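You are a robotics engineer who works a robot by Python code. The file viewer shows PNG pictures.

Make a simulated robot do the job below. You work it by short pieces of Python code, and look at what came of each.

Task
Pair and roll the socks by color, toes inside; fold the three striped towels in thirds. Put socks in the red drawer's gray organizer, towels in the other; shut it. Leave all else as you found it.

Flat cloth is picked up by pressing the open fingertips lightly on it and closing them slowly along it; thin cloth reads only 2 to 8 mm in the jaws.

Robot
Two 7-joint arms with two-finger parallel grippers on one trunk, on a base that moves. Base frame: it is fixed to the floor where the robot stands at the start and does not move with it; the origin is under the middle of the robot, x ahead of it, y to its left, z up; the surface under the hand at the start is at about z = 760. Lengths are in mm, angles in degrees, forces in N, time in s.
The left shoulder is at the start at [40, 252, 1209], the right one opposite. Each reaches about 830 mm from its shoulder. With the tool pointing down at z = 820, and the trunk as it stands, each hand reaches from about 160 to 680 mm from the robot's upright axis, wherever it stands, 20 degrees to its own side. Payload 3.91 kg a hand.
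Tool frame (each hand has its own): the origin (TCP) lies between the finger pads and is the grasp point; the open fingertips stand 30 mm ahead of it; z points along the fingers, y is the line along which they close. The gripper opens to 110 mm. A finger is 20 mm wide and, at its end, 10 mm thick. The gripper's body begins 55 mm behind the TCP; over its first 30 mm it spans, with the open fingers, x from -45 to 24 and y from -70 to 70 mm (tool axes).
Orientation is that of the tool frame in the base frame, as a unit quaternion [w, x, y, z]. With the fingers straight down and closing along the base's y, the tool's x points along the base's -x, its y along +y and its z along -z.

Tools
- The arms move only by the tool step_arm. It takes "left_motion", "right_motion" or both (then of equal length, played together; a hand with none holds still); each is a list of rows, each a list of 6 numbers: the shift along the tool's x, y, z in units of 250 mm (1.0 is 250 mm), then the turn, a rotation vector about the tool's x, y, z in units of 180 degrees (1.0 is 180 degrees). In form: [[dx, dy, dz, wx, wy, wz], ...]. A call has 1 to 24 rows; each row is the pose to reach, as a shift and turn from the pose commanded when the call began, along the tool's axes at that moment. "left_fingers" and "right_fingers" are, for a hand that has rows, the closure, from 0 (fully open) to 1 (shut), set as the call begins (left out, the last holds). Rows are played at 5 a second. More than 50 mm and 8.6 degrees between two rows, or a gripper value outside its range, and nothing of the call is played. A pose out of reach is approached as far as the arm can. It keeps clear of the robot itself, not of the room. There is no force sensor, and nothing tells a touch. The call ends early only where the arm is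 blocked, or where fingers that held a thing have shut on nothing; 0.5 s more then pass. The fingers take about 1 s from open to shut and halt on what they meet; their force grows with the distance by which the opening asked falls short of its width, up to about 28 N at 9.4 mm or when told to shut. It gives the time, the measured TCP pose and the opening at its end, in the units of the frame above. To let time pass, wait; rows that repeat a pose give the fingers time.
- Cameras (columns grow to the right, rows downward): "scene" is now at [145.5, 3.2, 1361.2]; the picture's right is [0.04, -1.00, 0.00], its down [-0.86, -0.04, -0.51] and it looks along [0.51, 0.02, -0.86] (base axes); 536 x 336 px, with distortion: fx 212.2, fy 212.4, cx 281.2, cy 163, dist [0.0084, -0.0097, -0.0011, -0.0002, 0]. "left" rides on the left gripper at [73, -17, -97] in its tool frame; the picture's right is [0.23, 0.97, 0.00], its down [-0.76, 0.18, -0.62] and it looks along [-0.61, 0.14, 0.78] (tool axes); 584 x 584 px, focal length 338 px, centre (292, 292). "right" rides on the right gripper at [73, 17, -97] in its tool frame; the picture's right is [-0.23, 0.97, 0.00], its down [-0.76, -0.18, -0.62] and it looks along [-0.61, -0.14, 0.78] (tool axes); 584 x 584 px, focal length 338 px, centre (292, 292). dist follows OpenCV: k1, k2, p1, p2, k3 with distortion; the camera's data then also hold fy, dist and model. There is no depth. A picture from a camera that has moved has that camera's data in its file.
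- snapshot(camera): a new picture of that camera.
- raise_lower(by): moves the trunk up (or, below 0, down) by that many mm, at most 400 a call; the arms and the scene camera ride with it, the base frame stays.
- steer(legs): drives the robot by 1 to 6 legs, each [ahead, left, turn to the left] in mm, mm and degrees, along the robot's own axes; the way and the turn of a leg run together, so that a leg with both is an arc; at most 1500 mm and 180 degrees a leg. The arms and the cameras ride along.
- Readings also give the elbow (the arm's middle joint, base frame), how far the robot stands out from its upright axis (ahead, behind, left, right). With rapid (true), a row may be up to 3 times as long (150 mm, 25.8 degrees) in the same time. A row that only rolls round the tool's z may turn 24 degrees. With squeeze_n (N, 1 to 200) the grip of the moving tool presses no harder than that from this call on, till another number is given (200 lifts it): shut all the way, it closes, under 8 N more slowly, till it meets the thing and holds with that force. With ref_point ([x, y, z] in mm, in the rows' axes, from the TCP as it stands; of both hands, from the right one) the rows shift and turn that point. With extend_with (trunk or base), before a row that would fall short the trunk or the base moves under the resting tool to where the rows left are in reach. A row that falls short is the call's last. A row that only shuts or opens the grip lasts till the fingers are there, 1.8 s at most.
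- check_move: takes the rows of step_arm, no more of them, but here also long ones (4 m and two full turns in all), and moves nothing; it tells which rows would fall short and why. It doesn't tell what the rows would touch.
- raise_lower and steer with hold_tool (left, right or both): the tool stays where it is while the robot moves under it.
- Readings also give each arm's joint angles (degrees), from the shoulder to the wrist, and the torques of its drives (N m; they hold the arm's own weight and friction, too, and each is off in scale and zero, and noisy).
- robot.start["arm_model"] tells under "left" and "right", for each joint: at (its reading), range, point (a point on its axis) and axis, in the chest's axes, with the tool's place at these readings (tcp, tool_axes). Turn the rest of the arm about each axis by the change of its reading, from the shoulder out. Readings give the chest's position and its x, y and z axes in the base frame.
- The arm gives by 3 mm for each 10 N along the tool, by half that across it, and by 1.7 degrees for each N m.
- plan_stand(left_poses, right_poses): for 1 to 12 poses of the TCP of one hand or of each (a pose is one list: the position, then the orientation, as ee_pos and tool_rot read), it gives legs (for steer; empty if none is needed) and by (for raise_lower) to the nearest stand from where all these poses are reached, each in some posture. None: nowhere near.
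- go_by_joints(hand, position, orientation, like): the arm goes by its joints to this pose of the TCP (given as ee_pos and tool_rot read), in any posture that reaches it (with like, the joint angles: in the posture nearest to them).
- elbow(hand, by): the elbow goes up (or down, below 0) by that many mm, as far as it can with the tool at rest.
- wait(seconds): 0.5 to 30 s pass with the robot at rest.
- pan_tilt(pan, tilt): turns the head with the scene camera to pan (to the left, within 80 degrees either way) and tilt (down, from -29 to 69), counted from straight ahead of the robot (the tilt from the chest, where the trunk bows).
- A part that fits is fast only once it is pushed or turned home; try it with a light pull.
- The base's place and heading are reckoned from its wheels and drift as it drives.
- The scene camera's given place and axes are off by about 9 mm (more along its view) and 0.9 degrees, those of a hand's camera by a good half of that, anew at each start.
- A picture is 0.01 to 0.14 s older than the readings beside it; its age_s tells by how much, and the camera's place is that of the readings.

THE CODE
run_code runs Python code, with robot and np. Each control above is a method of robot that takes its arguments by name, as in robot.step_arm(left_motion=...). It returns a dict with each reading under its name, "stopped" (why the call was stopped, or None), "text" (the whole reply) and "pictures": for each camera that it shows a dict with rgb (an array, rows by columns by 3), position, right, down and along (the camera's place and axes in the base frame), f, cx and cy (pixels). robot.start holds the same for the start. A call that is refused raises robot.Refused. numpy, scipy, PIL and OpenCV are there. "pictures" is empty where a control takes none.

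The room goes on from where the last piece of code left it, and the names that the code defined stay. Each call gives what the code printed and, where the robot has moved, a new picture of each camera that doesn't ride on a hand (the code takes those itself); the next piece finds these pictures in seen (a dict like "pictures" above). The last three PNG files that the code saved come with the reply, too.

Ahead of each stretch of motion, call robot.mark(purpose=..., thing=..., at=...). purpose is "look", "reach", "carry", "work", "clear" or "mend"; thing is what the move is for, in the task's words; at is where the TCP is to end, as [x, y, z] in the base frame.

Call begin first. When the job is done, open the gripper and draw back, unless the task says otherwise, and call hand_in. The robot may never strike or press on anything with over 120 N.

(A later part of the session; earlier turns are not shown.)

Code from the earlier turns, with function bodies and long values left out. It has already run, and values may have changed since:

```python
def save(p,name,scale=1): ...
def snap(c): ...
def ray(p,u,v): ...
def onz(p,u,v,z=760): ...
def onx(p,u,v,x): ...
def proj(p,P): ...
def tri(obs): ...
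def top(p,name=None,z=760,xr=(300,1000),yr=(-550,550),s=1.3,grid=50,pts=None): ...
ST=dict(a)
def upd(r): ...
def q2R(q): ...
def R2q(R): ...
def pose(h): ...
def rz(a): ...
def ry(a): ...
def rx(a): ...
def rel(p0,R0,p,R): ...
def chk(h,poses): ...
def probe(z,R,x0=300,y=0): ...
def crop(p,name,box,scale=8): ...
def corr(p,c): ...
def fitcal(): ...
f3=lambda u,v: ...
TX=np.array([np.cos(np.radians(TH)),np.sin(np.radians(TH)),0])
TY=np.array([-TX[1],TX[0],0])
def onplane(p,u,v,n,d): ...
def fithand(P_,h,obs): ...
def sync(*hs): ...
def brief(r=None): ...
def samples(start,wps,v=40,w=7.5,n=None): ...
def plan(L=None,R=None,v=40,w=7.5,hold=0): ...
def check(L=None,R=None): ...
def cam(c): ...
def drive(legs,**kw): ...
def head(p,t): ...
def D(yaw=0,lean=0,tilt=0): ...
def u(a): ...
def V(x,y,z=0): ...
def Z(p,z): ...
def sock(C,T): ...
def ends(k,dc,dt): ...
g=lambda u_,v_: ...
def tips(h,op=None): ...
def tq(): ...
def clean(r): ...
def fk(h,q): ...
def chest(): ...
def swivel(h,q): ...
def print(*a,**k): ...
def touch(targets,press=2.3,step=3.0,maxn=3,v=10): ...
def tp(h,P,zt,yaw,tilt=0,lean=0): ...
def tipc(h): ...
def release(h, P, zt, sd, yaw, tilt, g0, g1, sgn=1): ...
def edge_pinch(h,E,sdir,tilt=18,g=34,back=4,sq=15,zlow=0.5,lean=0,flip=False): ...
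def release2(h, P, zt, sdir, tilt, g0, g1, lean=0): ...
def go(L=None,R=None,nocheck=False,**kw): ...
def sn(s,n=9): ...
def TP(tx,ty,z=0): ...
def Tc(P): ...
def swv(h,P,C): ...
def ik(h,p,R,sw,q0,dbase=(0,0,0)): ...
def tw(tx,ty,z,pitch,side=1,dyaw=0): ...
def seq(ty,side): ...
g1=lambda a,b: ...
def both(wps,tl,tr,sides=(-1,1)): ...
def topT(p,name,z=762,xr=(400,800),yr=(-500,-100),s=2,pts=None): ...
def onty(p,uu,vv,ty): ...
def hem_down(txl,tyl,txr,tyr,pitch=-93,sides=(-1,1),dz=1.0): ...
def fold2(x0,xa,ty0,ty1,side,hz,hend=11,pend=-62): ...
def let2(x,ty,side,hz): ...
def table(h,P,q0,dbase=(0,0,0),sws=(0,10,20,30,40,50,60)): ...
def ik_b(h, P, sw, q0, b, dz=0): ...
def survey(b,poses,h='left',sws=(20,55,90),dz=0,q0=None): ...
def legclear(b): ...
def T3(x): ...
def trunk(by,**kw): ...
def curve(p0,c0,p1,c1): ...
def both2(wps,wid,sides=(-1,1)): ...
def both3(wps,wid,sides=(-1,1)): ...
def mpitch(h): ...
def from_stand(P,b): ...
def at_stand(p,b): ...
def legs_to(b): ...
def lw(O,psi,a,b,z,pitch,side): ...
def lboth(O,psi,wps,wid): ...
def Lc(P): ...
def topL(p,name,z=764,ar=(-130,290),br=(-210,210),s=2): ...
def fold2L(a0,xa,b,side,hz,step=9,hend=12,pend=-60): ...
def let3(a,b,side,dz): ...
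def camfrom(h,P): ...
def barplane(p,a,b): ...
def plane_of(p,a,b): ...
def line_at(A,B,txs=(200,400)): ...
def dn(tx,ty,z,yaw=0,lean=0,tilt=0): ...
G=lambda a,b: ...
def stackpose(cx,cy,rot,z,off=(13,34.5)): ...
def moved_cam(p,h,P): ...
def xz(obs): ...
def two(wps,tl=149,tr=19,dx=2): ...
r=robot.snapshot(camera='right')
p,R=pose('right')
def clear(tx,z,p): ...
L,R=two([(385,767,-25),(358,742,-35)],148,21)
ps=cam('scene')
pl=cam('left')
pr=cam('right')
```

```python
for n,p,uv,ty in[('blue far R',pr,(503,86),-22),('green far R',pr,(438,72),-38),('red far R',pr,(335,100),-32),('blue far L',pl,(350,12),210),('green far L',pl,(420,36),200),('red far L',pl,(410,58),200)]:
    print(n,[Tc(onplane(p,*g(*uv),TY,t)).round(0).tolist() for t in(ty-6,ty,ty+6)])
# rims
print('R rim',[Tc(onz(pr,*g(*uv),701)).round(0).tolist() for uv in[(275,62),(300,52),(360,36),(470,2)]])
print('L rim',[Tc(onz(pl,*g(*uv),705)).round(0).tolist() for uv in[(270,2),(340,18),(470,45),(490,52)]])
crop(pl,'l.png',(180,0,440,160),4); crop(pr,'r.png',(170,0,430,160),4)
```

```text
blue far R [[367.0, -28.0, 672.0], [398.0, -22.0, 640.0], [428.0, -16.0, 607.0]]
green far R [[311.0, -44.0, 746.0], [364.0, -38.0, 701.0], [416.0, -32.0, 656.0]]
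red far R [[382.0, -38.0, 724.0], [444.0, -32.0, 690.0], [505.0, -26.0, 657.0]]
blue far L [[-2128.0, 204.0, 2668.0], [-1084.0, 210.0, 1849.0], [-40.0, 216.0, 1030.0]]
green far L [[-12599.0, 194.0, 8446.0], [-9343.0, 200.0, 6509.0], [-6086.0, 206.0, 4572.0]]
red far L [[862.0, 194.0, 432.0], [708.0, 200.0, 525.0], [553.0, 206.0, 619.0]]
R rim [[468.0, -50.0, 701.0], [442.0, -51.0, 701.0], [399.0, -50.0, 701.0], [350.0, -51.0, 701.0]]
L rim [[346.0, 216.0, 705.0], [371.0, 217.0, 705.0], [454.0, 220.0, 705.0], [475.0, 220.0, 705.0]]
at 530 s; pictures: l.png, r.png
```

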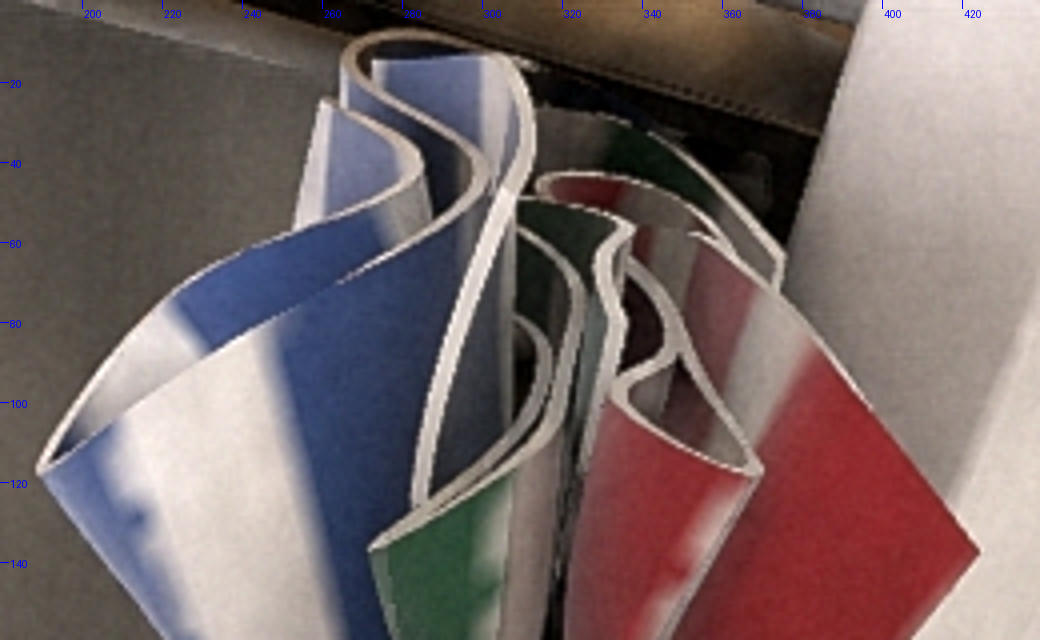

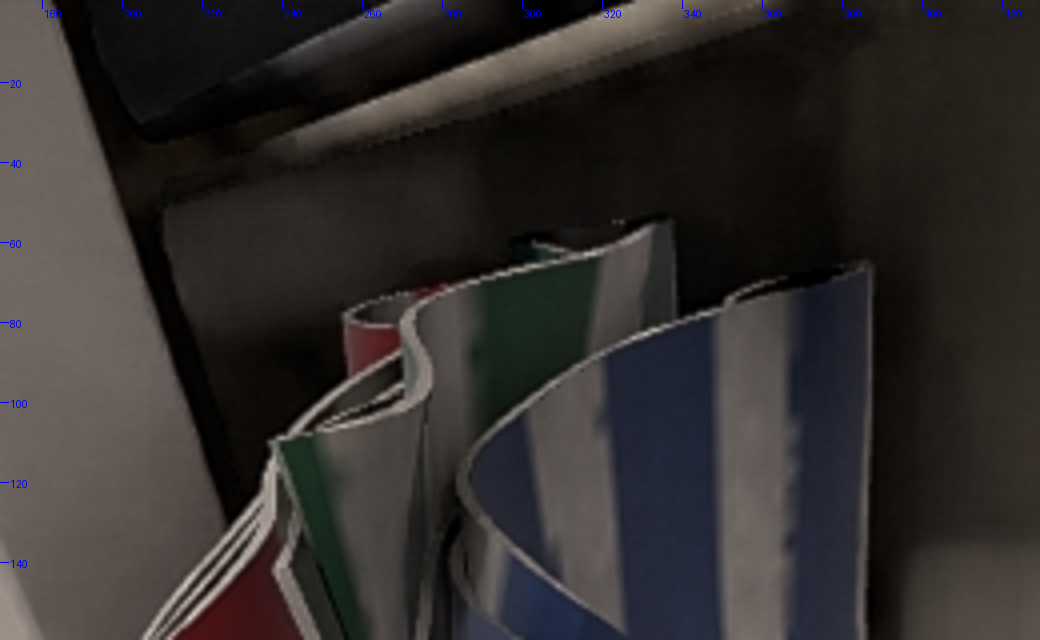

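```python
def bright(p,gam=0.6):
    q=dict(p); q['rgb']=(255*(p['rgb']/255.)**gam).astype(np.uint8); return q
crop(ps,'s.png',(235,125,325,175),12)
crop(bright(pl,0.55),'l.png',(280,0,420,110),8); crop(bright(pr,0.5),'r.png',(170,20,400,220),5)
for uv in[(248,138.5),(280,150),(306,155.5)]:
    print([Tc(onplane(ps,*uv,TX,t)).round(0).tolist() for t in(400,412,425,440)])
for uv in[(335,30),(375,65),(313,47)]:
    print([Tc(onplane(pl,*uv,TX,t)).round(0).tolist() for t in(390,400,412,425,440)])
```

```text
[[400.0, 210.0, 742.0], [412.0, 218.0, 726.0], [425.0, 227.0, 709.0], [440.0, 237.0, 689.0]]
[[400.0, 74.0, 732.0], [412.0, 78.0, 716.0], [425.0, 84.0, 698.0], [440.0, 90.0, 678.0]]
[[400.0, -30.0, 748.0], [412.0, -28.0, 732.0], [425.0, -25.0, 715.0], [440.0, -22.0, 695.0]]
[[390.0, 218.0, 725.0], [400.0, 218.0, 719.0], [412.0, 218.0, 712.0], [425.0, 218.0, 705.0], [440.0, 219.0, 697.0]]
[[390.0, 212.0, 744.0], [400.0, 212.0, 740.0], [412.0, 211.0, 735.0], [425.0, 211.0, 730.0], [440.0, 210.0, 723.0]]
[[390.0, 211.0, 717.0], [400.0, 211.0, 711.0], [412.0, 210.0, 704.0], [425.0, 210.0, 696.0], [440.0, 209.0, 687.0]]
at 530 s; pictures: s.png, l.png, r.png
```

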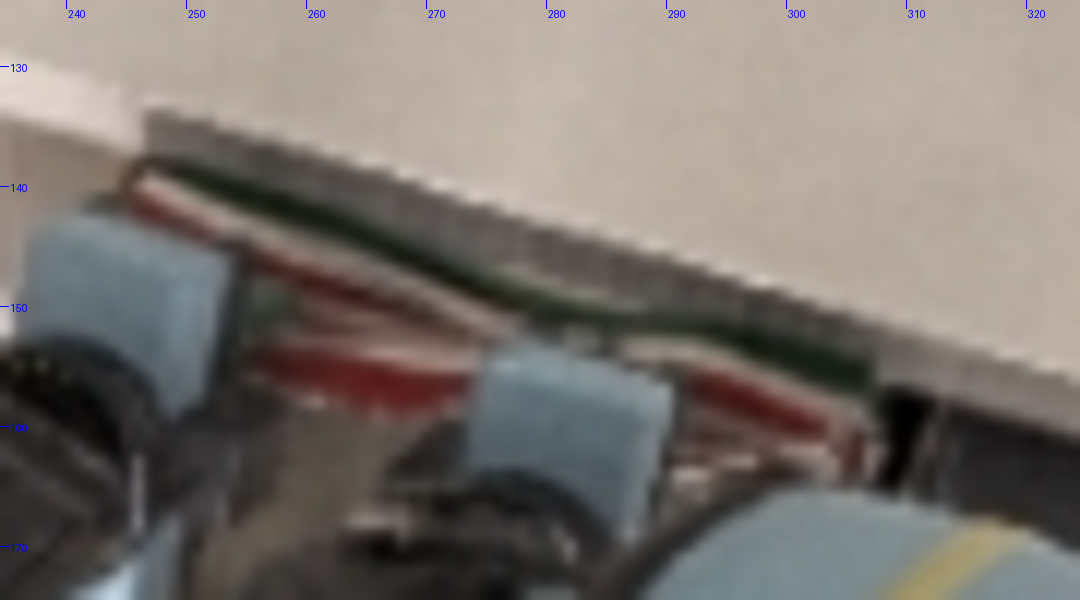

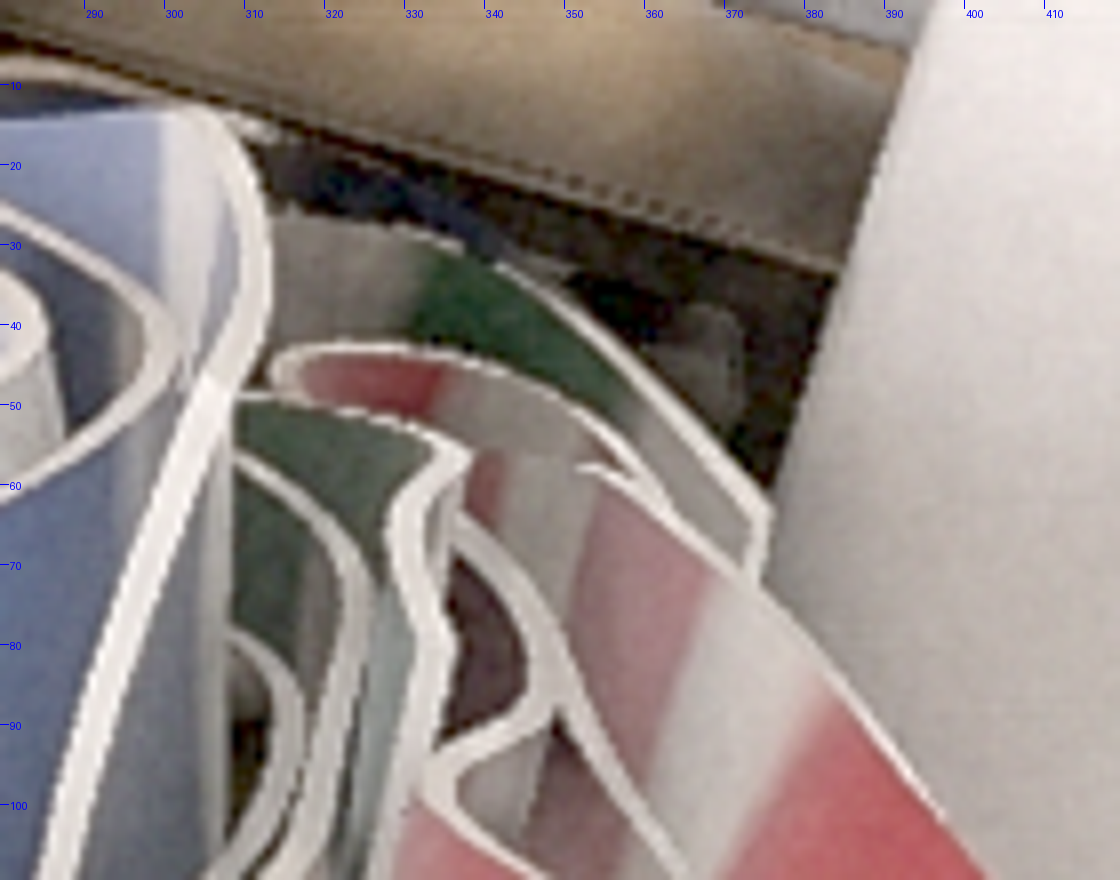

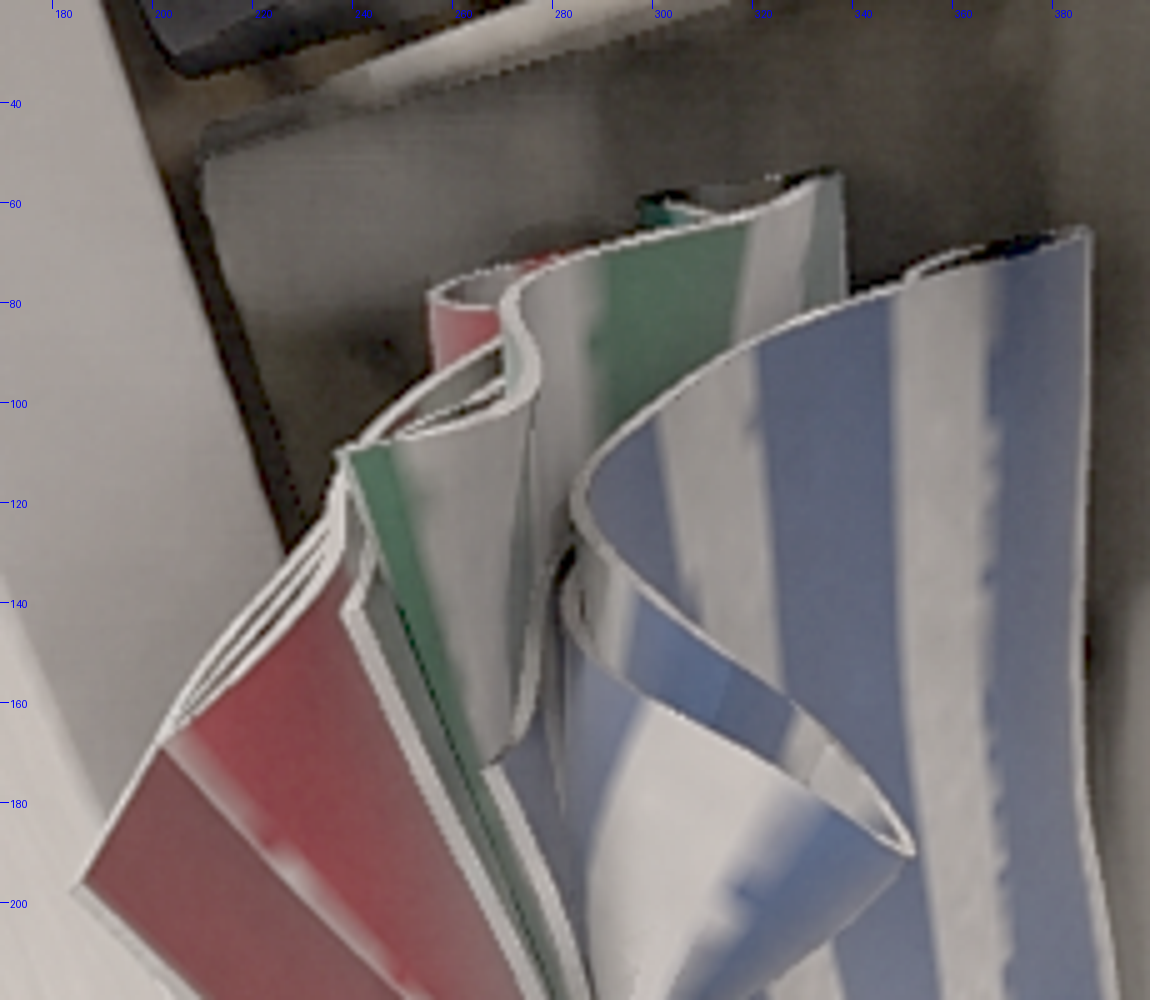

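```python
L,R=two([(350,730,-37),(332,702,-44)],141,16)
go(L,R,v=12,w=4)
ps=cam('scene'); pl=cam('left'); pr=cam('right')
save(bright(pl,0.75),'l.png',1.3); save(bright(pr,0.6),'r.png',1.3); crop(ps,'s.png',(200,110,360,230),6)
```

```text
l pos [298.3 163.7 725.8] err [-1.   0.3  0.5] rot 0.6 open 7.0 elb [-140.0, 172.9, 922.1] q [44, 10, -40, 67, 12, -37, -74]
r pos [310.   39.2 721. ] err [-0.4  0.4  0.7] rot 0.3 open 7.9 elb [153.0, -246.9, 988.2] q [67, -1, -93, 56, 5, -72, 15]
 t 533.4 base [-200.2, -177.8, 25.4] out [630.0, 280.0, 370.0, 310.0] L elbow-wall 202 stopped None
at 534 s; pictures: scene, l.png, r.png, s.png
```

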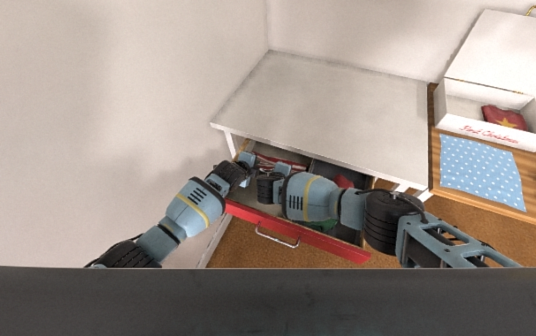

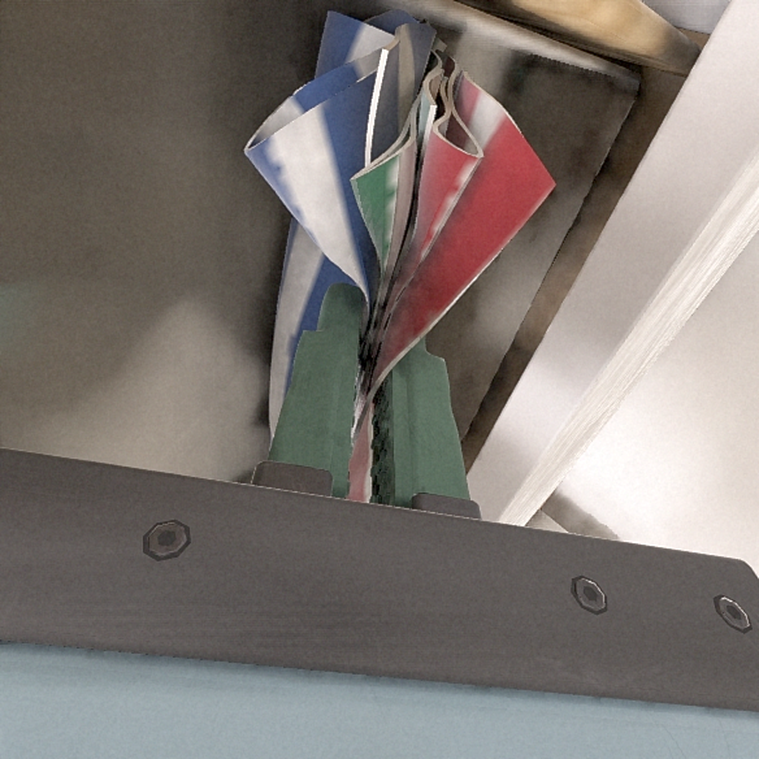

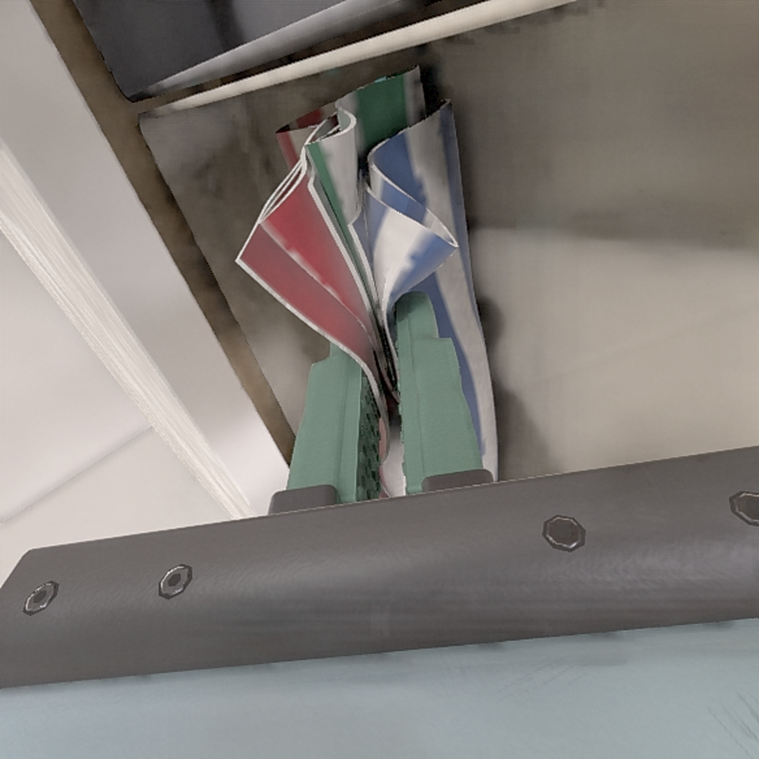

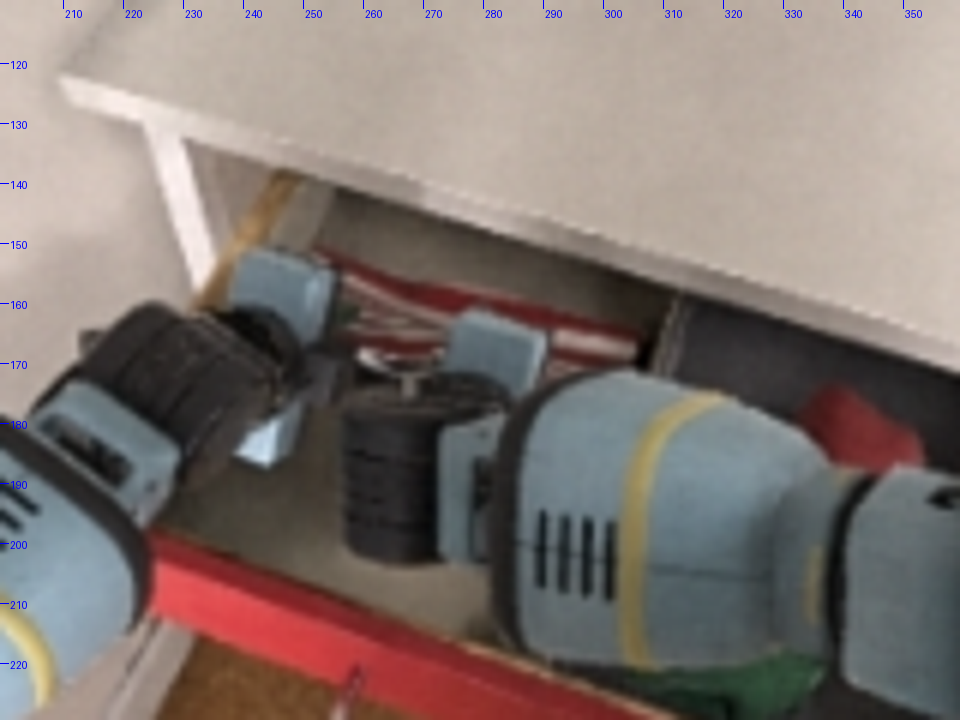

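```python
print(Tc(onz(pr,*g(452,100),645)).round(0),Tc(onz(pl,*g(328,12),649)).round(0))
W=[(308,684,-52),(288,667,-59),(281,663,-61)]
for w in W+[(264,700,-62),(262,750,-58)]: print(w,clear(*w))
L,R=two(W,141,16,dx=0)
go(L,R,v=10,w=4)
ps=cam('scene'); pl=cam('left'); pr=cam('right')
save(bright(pl,0.75),'l.png',1.3); save(bright(pr,0.6),'r.png',1.3); crop(ps,'s.png',(200,110,360,230),6)
```

```text
[342. -33. 645.] [347. 209. 649.]
(308, 684, -52) ([29, 31], 708)
(288, 667, -59) ([18, 17], 704)
(281, 663, -61) ([14, 12], 703)
(264, 700, -62) ([20, 39], 742)
(262, 750, -58) ([59, 82], 785)
l pos [256.6 160.8 693.9] err [1.2 0.7 2.2] rot 1.0 open 7.3 elb [-138.2, 179.1, 925.9] q [46, 11, -43, 67, 19, -53, -76]
r pos [264.3  35.8 687.5] err [-0.3  0.3  0.8] rot 0.3 open 8.2 elb [146.0, -251.1, 981.0] q [65, -1, -88, 56, 20, -70, 7]
 t 537.4 base [-200.2, -177.8, 25.4] out [590.0, 280.0, 370.0, 310.0] L elbow-wall 196 stopped None
at 538 s; pictures: scene, l.png, r.png, s.png
```

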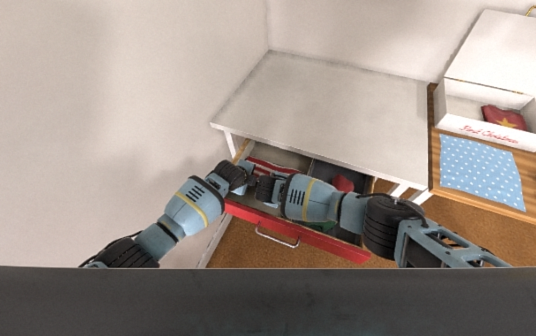

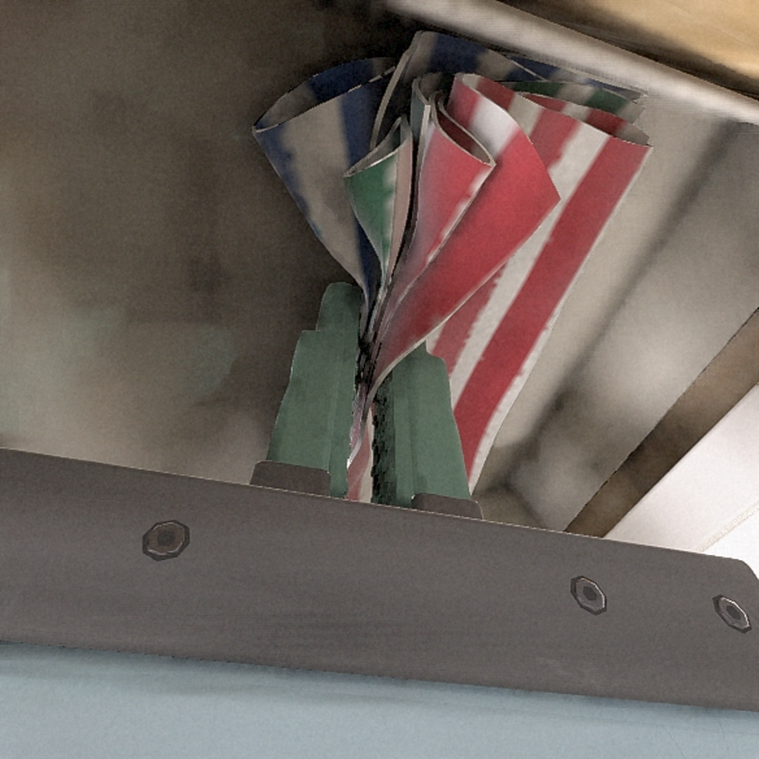

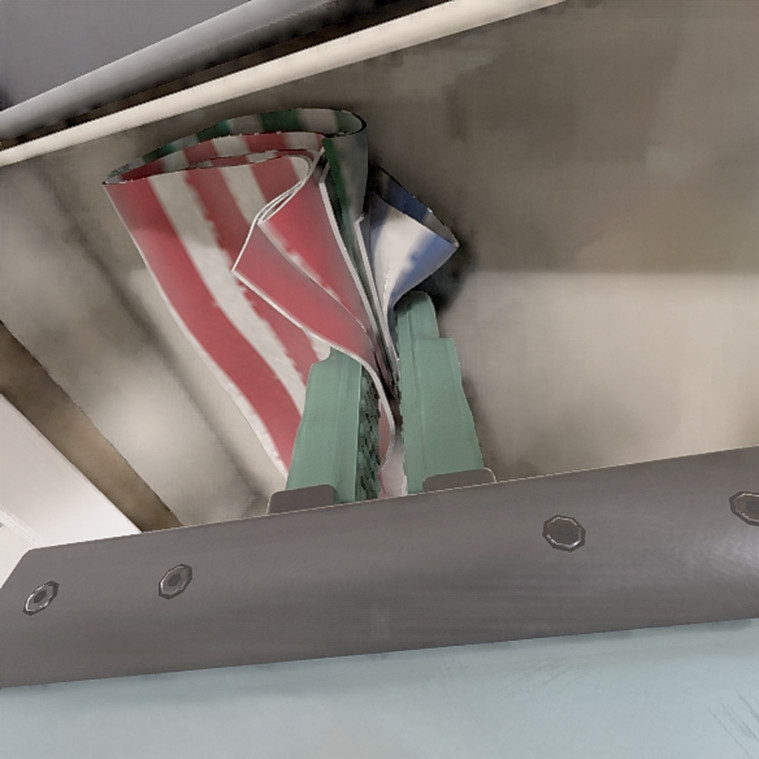

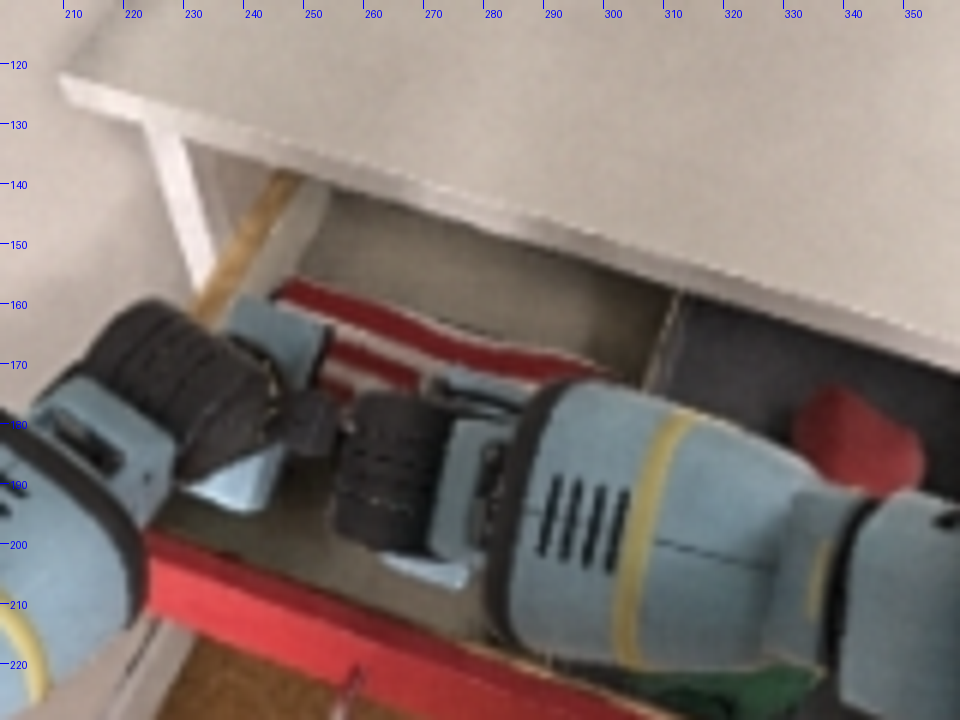

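```python
ps=cam('scene'); pl=cam('left'); pr=cam('right')
brief()
crop(bright(pl,0.5),'l.png',(180,0,520,170),4); crop(bright(pr,0.45),'r.png',(60,60,380,230),4)
for n,p,uv,z in[('blue far L',pl,(645,95),652),('green far L',pl,(640,110),658),('red far L',pl,(652,146),664),('red far R',pr,(104,183),660),('green R',pr,(365,122),652)]:
    print(n,Tc(onz(p,*g(*uv),z)).round(0))
for h in('left','right'): print(h,Tc(pose(h)[0]+30*pose(h)[1].apply([0,0,1])).round(1),mpitch(h))
print({k:v for k,v in ST.items() if 'torq' in k})
```

```text
l pos [256.6 160.8 693.9] err [1.2 0.7 2.2] rot 1.0 open 7.3 elb [-138.2, 179.1, 925.9] q [46, 11, -43, 67, 19, -53, -76]
r pos [264.3  35.8 687.5] err [-0.3  0.3  0.8] rot 0.3 open 8.2 elb [146.0, -251.1, 981.0] q [65, -1, -88, 56, 20, -70, 7]
 t 537.4 base [-200.2, -177.8, 25.4] out [590.0, 280.0, 370.0, 310.0] L elbow-wall 196 stopped None
blue far L [385. 214. 652.]
green far L [377. 210. 658.]
red far L [386. 201. 664.]
red far R [393. -35. 660.]
green R [277. -39. 652.]
left [282.7 141.7 667.9] (np.float64(-60.05), np.float64(0.15))
right [280.9  16.4 661.3] (np.float64(-60.74), np.float64(0.15))
{'left_joint torques': [14.59, 2.58, 1.38, 2.76, 0.01, -0.63, 0.09], 'right_joint torques': [14.93, -5.49, 4.91, 3.25, 0.08, -0.13, -0.1]}
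at 540 s; pictures: l.png, r.png
```

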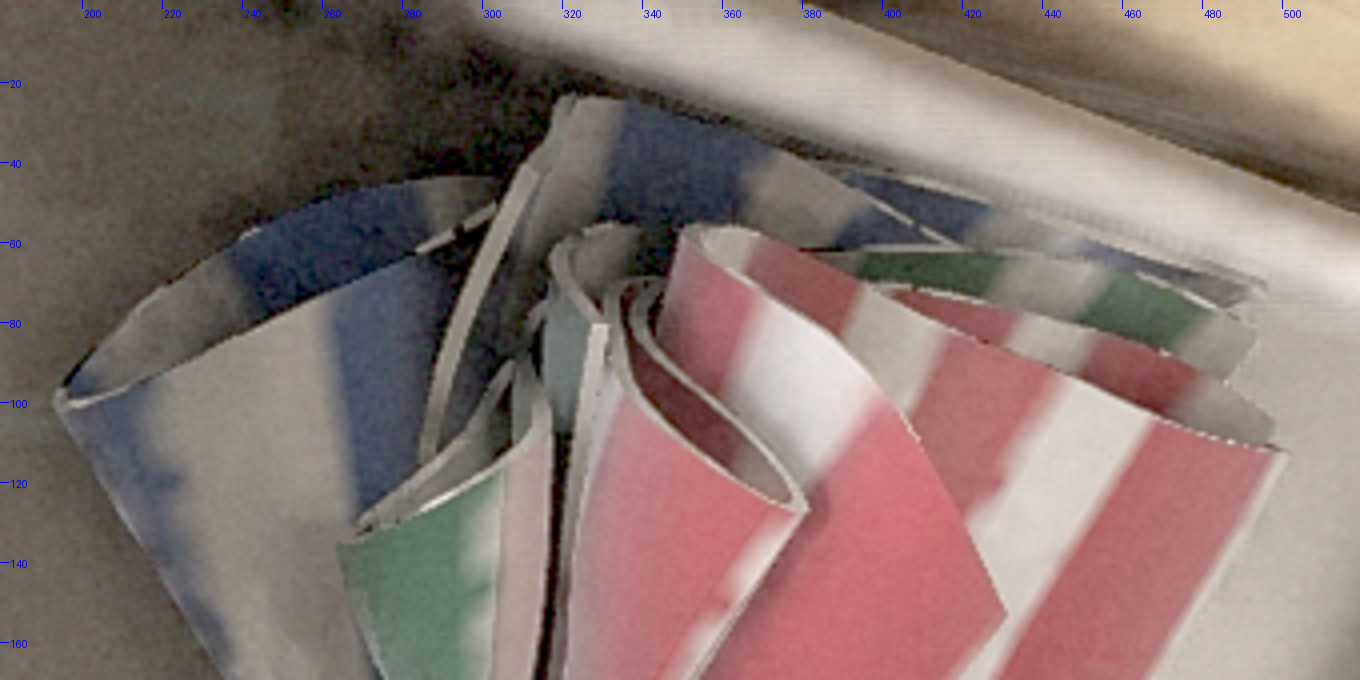

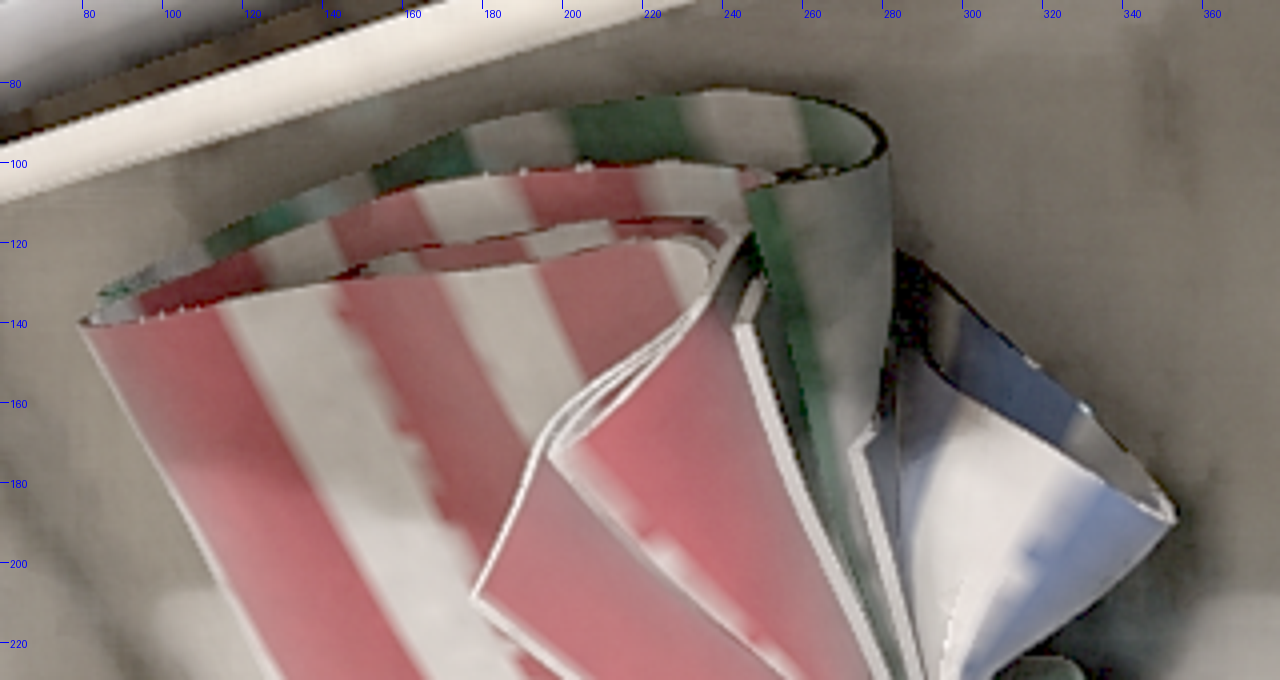

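```python
W=[(279,667,-62),(267,690,-65),(257,718,-65),(255,800,-62)]
for w in W: print(w,clear(*w))
robot.mark(purpose='clear',thing='stack of folded striped towels',at=list(map(float,tw(255,141,802,-62,-1)[0])))
L,R=two(W[:1],141,16,dx=0)
go(L,R,lf=34,rf=34,v=10,w=4,hold=3,quiet=True)
L,R=two(W[1:],141,16,dx=0)
go(L,R,v=18,w=4)
ps=cam('scene'); pl=cam('left'); pr=cam('right')
save(bright(pl,0.75),'l.png',1.3); save(bright(pr,0.6),'r.png',1.3); crop(ps,'s.png',(200,110,360,230),6)
```

```text
(279, 667, -62) ([17, 14], 709)
(267, 690, -65) ([21, 35], 737)
(257, 718, -65) ([39, 63], 765)
(255, 800, -62) ([115, 140], 842)
l pos [228.8 159.2 829.4] err [-1.1  0.9  0.4] rot 0.3 open 34.3 elb [-156.0, 220.0, 936.0] q [47, 19, -40, 96, 23, -79, -70]
r pos [239.6  33.5 825. ] err [ 0.5 -0.1  1. ] rot 0.2 open 34.2 elb [193.9, -277.0, 1016.1] q [72, 6, -83, 85, 27, -93, 8]
 t 543.1 base [-200.2, -177.9, 25.4] out [570.0, 280.0, 410.0, 320.0] L elbow-wall 154 stopped None
at 543 s; pictures: scene, l.png, r.png, s.png
```

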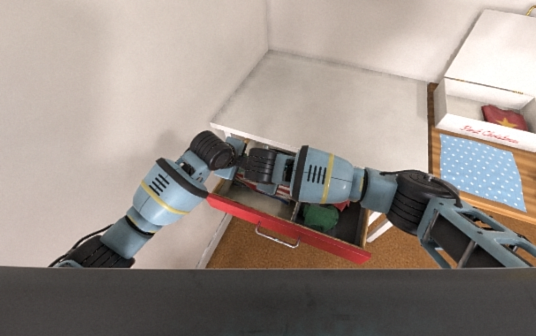

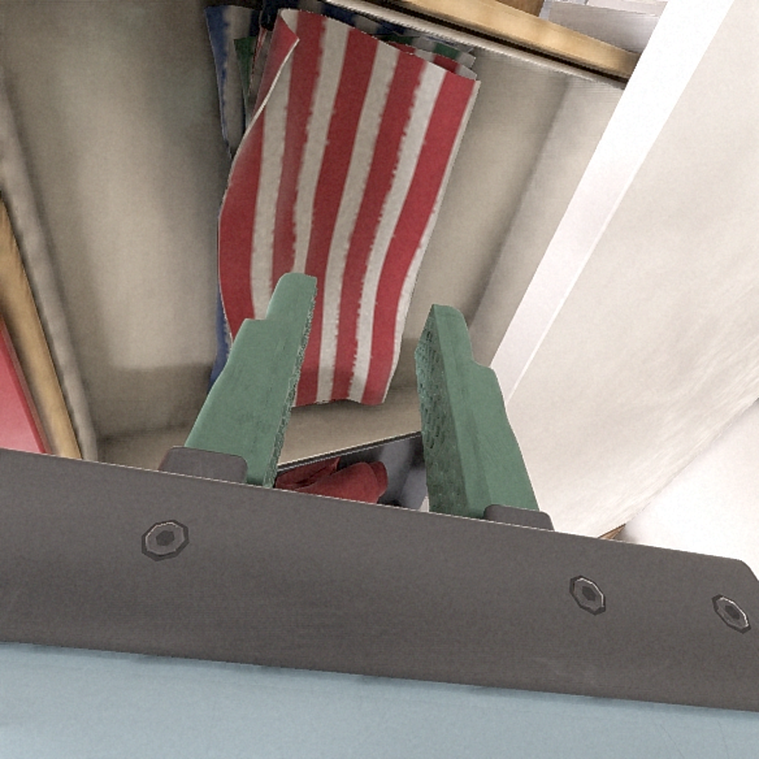

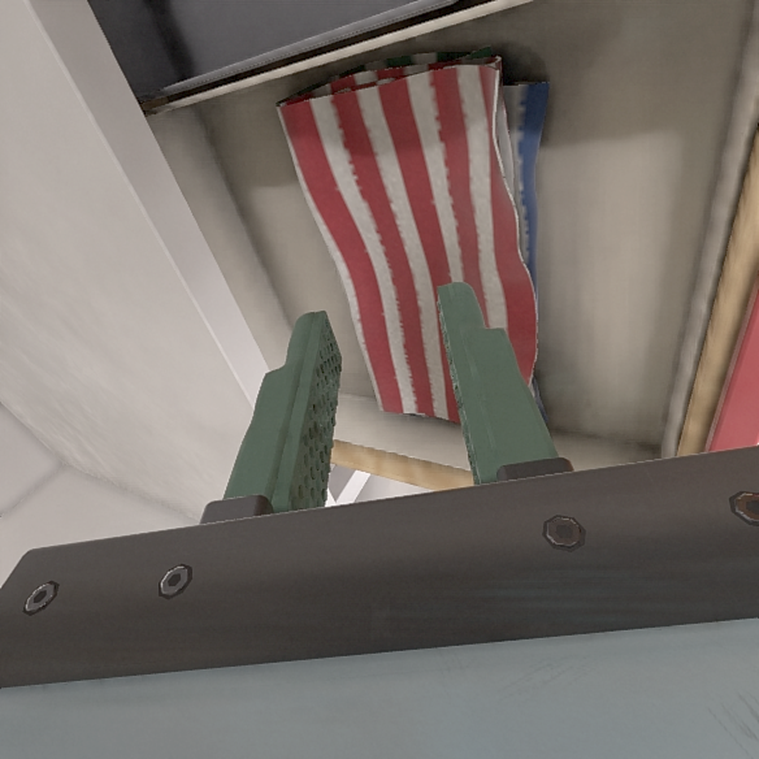

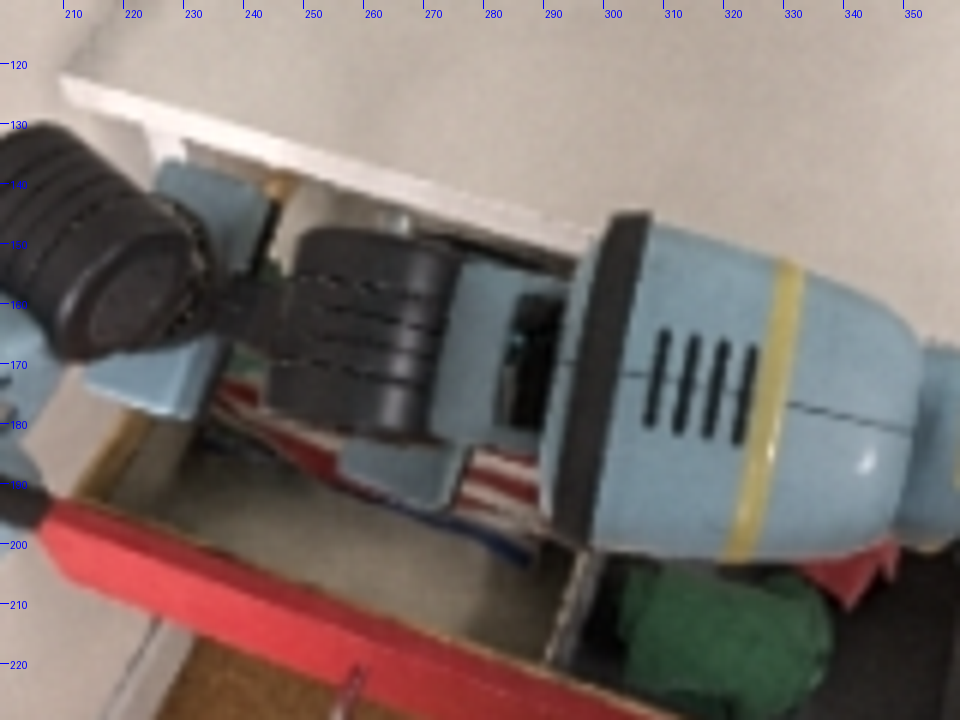

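```python
crop(bright(pl,0.55),'l.png',(130,0,400,150),5); crop(bright(pr,0.5),'r.png',(190,10,450,170),5)
topT(bright(pl,0.7),'t.png',z=662,xr=(150,490),yr=(-80,240),s=3)
for n,a,b in [('red far L',(480,81),(382,411)),('red far R',(383,403),(278,104))]:
    P,res=tri([(pl,*g(*a)),(pr,*g(*b))]); print(n,Tc(P).round(1),np.round(res,1))
```

```text
red far L [370.8 200.7 673.9] [2. 2.]
red far R [374.  -37.9 677.8] [2.7 2.7]
at 543 s; pictures: l.png, r.png, t.png
```

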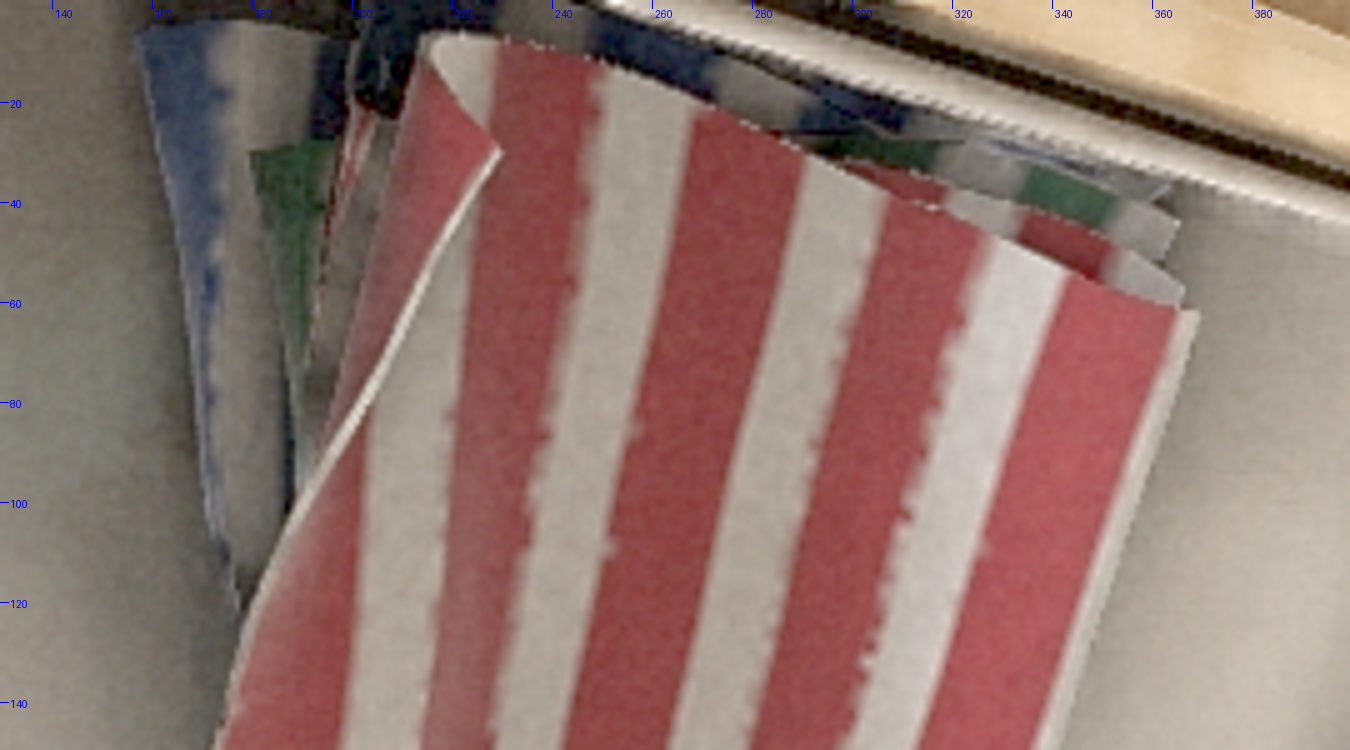

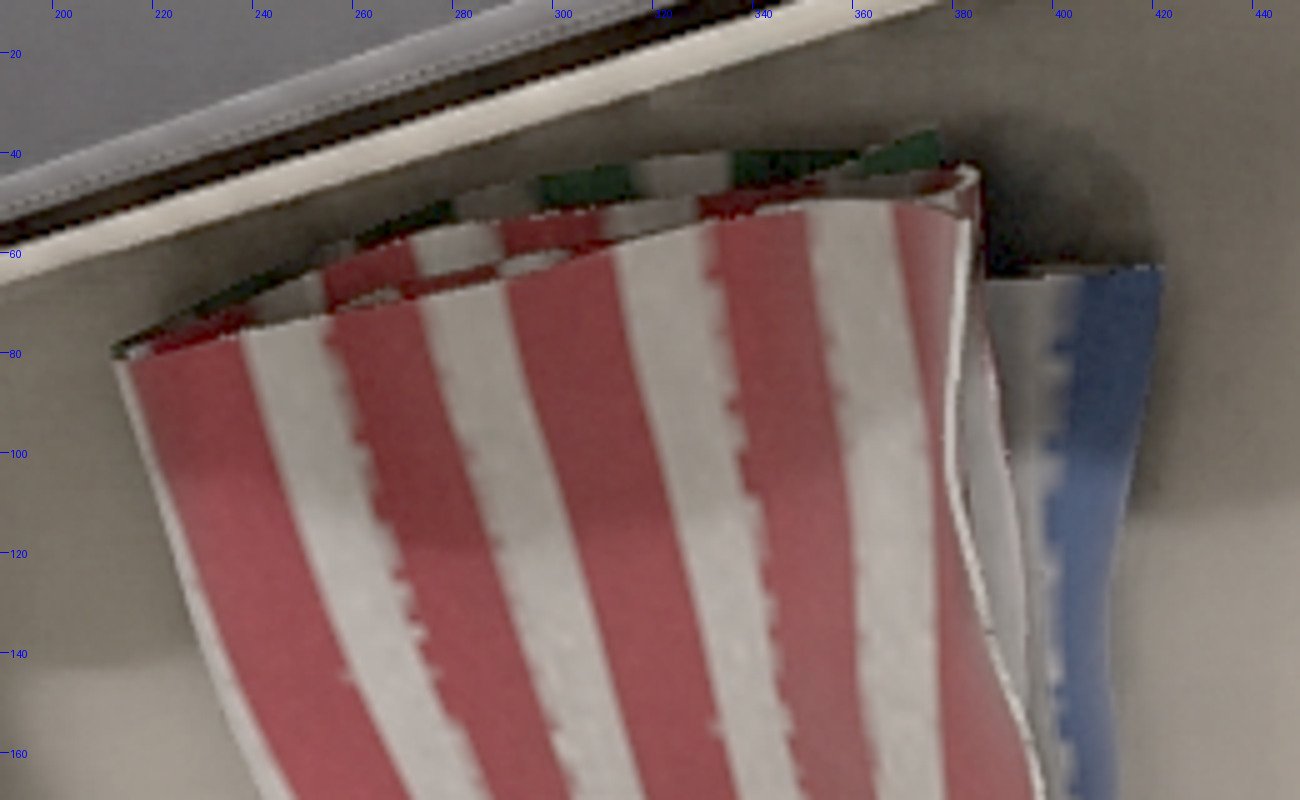

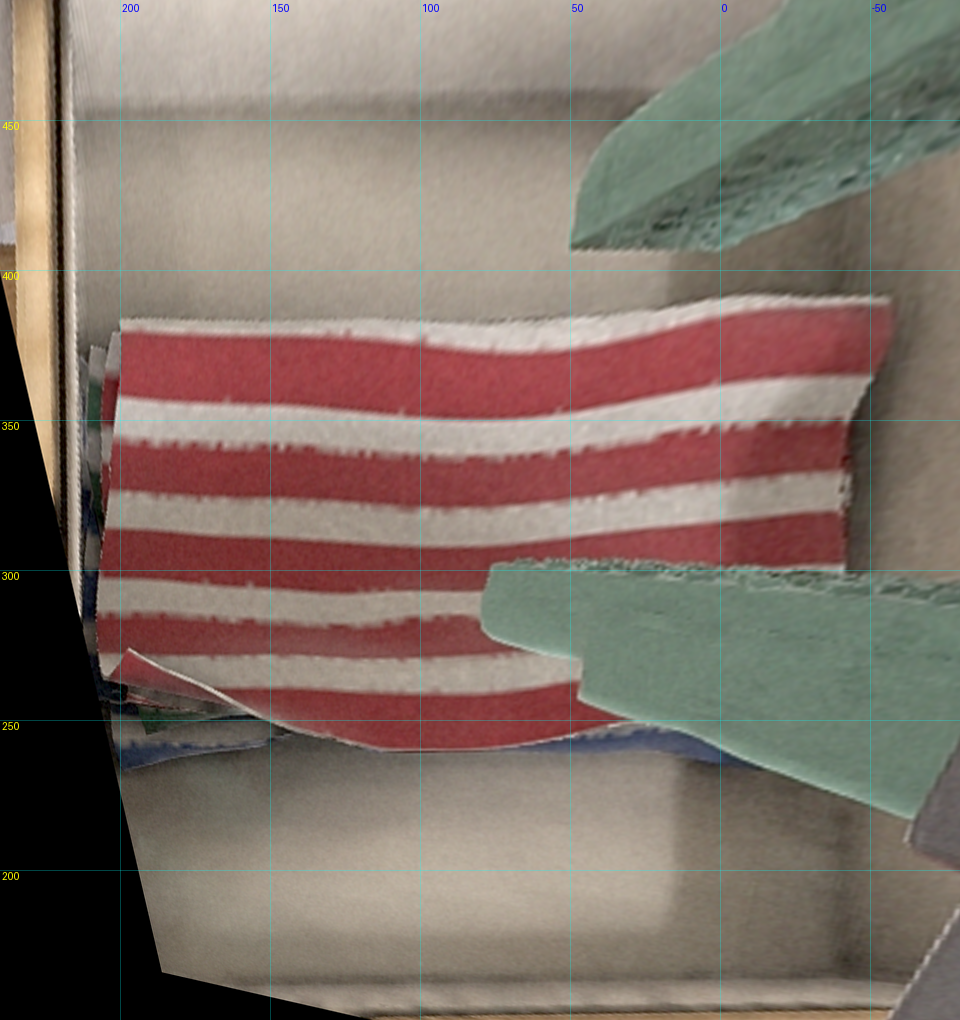

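```python
crop(ps,'s.png',(195,180,385,275),6)
for uv in[(256,231),(296,247)]:
    print([Tc(onz(ps,*uv,z)).round(0).tolist() for z in(675,681,687)])
for uv in[(207,199),(371,256)]:
    print('front top',Tc(onz(ps,*uv,727)).round(0))
print('front inner top edge, L cam',[Tc(onz(pl,*g(*uv),729)).round(0).tolist() for uv in[(2,318),(45,452)]])
print('front inner top edge, R cam',[Tc(onz(pr,*g(*uv),725)).round(0).tolist() for uv in[(757,285),(706,450)]])
def bar(tx,ty,p,side,dy=0,z=681,deep=16):
    a=np.radians(p); return tw(tx+deep*np.cos(a),ty,z+deep*np.sin(a),p,side,dy)
for p0,p1 in[(-65,-45),(-55,-45),(-45,-38)]:
    R=[tw(130,-26,800,p0,1),bar(100,-26,p0,1,deep=-30),bar(100,-26,p0,1),bar(250,-26,(p0+p1)/2,1),bar(402,-26,p1,1)]
    L=[tw(200,230,900,-62,-1)]*5
    print('R',p0,p1,check(L,R))
```

```text
[[99.0, 39.0, 675.0], [97.0, 37.0, 681.0], [96.0, 36.0, 687.0]]
[[100.0, -100.0, 675.0], [98.0, -100.0, 681.0], [97.0, -100.0, 687.0]]
front top [122. 224. 727.]
front top [ 142. -308.  727.]
front inner top edge, L cam [[151.0, 100.0, 729.0], [150.0, 27.0, 729.0]]
front inner top edge, R cam [[151.0, 40.0, 725.0], [150.0, 125.0, 725.0]]
R -65 -45 every row is in reach
R -55 -45 every row is in reach
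R -45 -38 every row is in reach
at 543 s; pictures: scene, s.png
```

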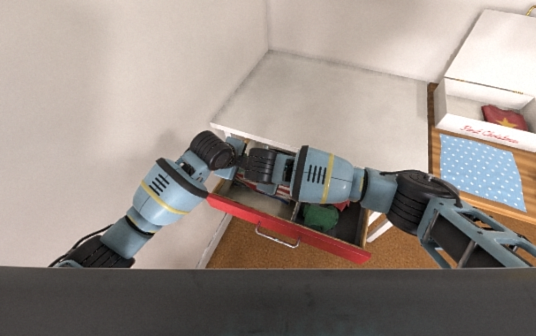

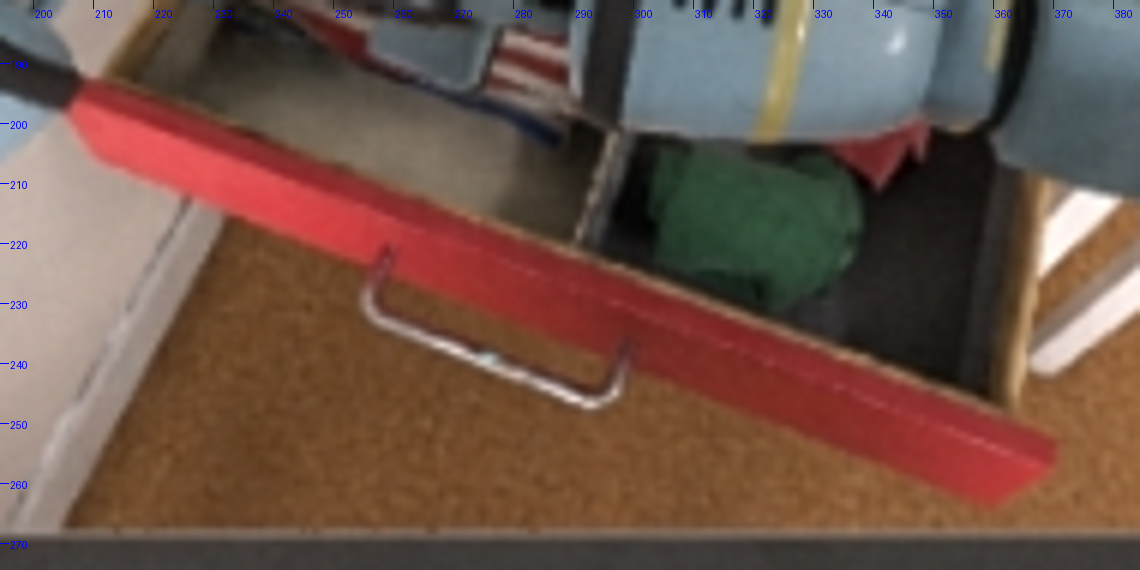

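```python
robot.mark(purpose='reach',thing="red drawer's handle",at=list(map(float,bar(98,-31,-55,1)[0])))
R=[tw(165,-12,797,-59,1),tw(95,-29,765,-56,1),bar(98,-31,-55,1,deep=-35)]
L=[tw(255,143,835,-54,-1),tw(255,146,865,-46,-1),tw(255,148,885,-40,-1)]
go(L,R,v=35,w=5)
ps=cam('scene'); pl=cam('left'); pr=cam('right')
save(bright(pl,0.75),'l.png',1.3); save(bright(pr,0.7),'r.png',1.3); crop(bright(ps,0.7),'s.png',(200,120,390,270),6)
```

```text
l pos [220.3 164.9 904.8] err [-0.3  0.3  0.5] rot 0.1 open 34.3 elb [-205.9, 232.0, 926.7] q [39, 24, -35, 113, 15, -67, -67]
r pos [ 62.  -26.1 734.2] err [-0.8  0.4 -0. ] rot 0.2 open 34.2 elb [122.1, -287.1, 943.0] q [57, 3, -102, 95, 7, -103, 31]
 t 545.2 base [-200.2, -177.9, 25.4] out [570.0, 280.0, 440.0, 310.0] L elbow-wall 139 stopped None
at 545 s; pictures: scene, l.png, r.png, s.png
```

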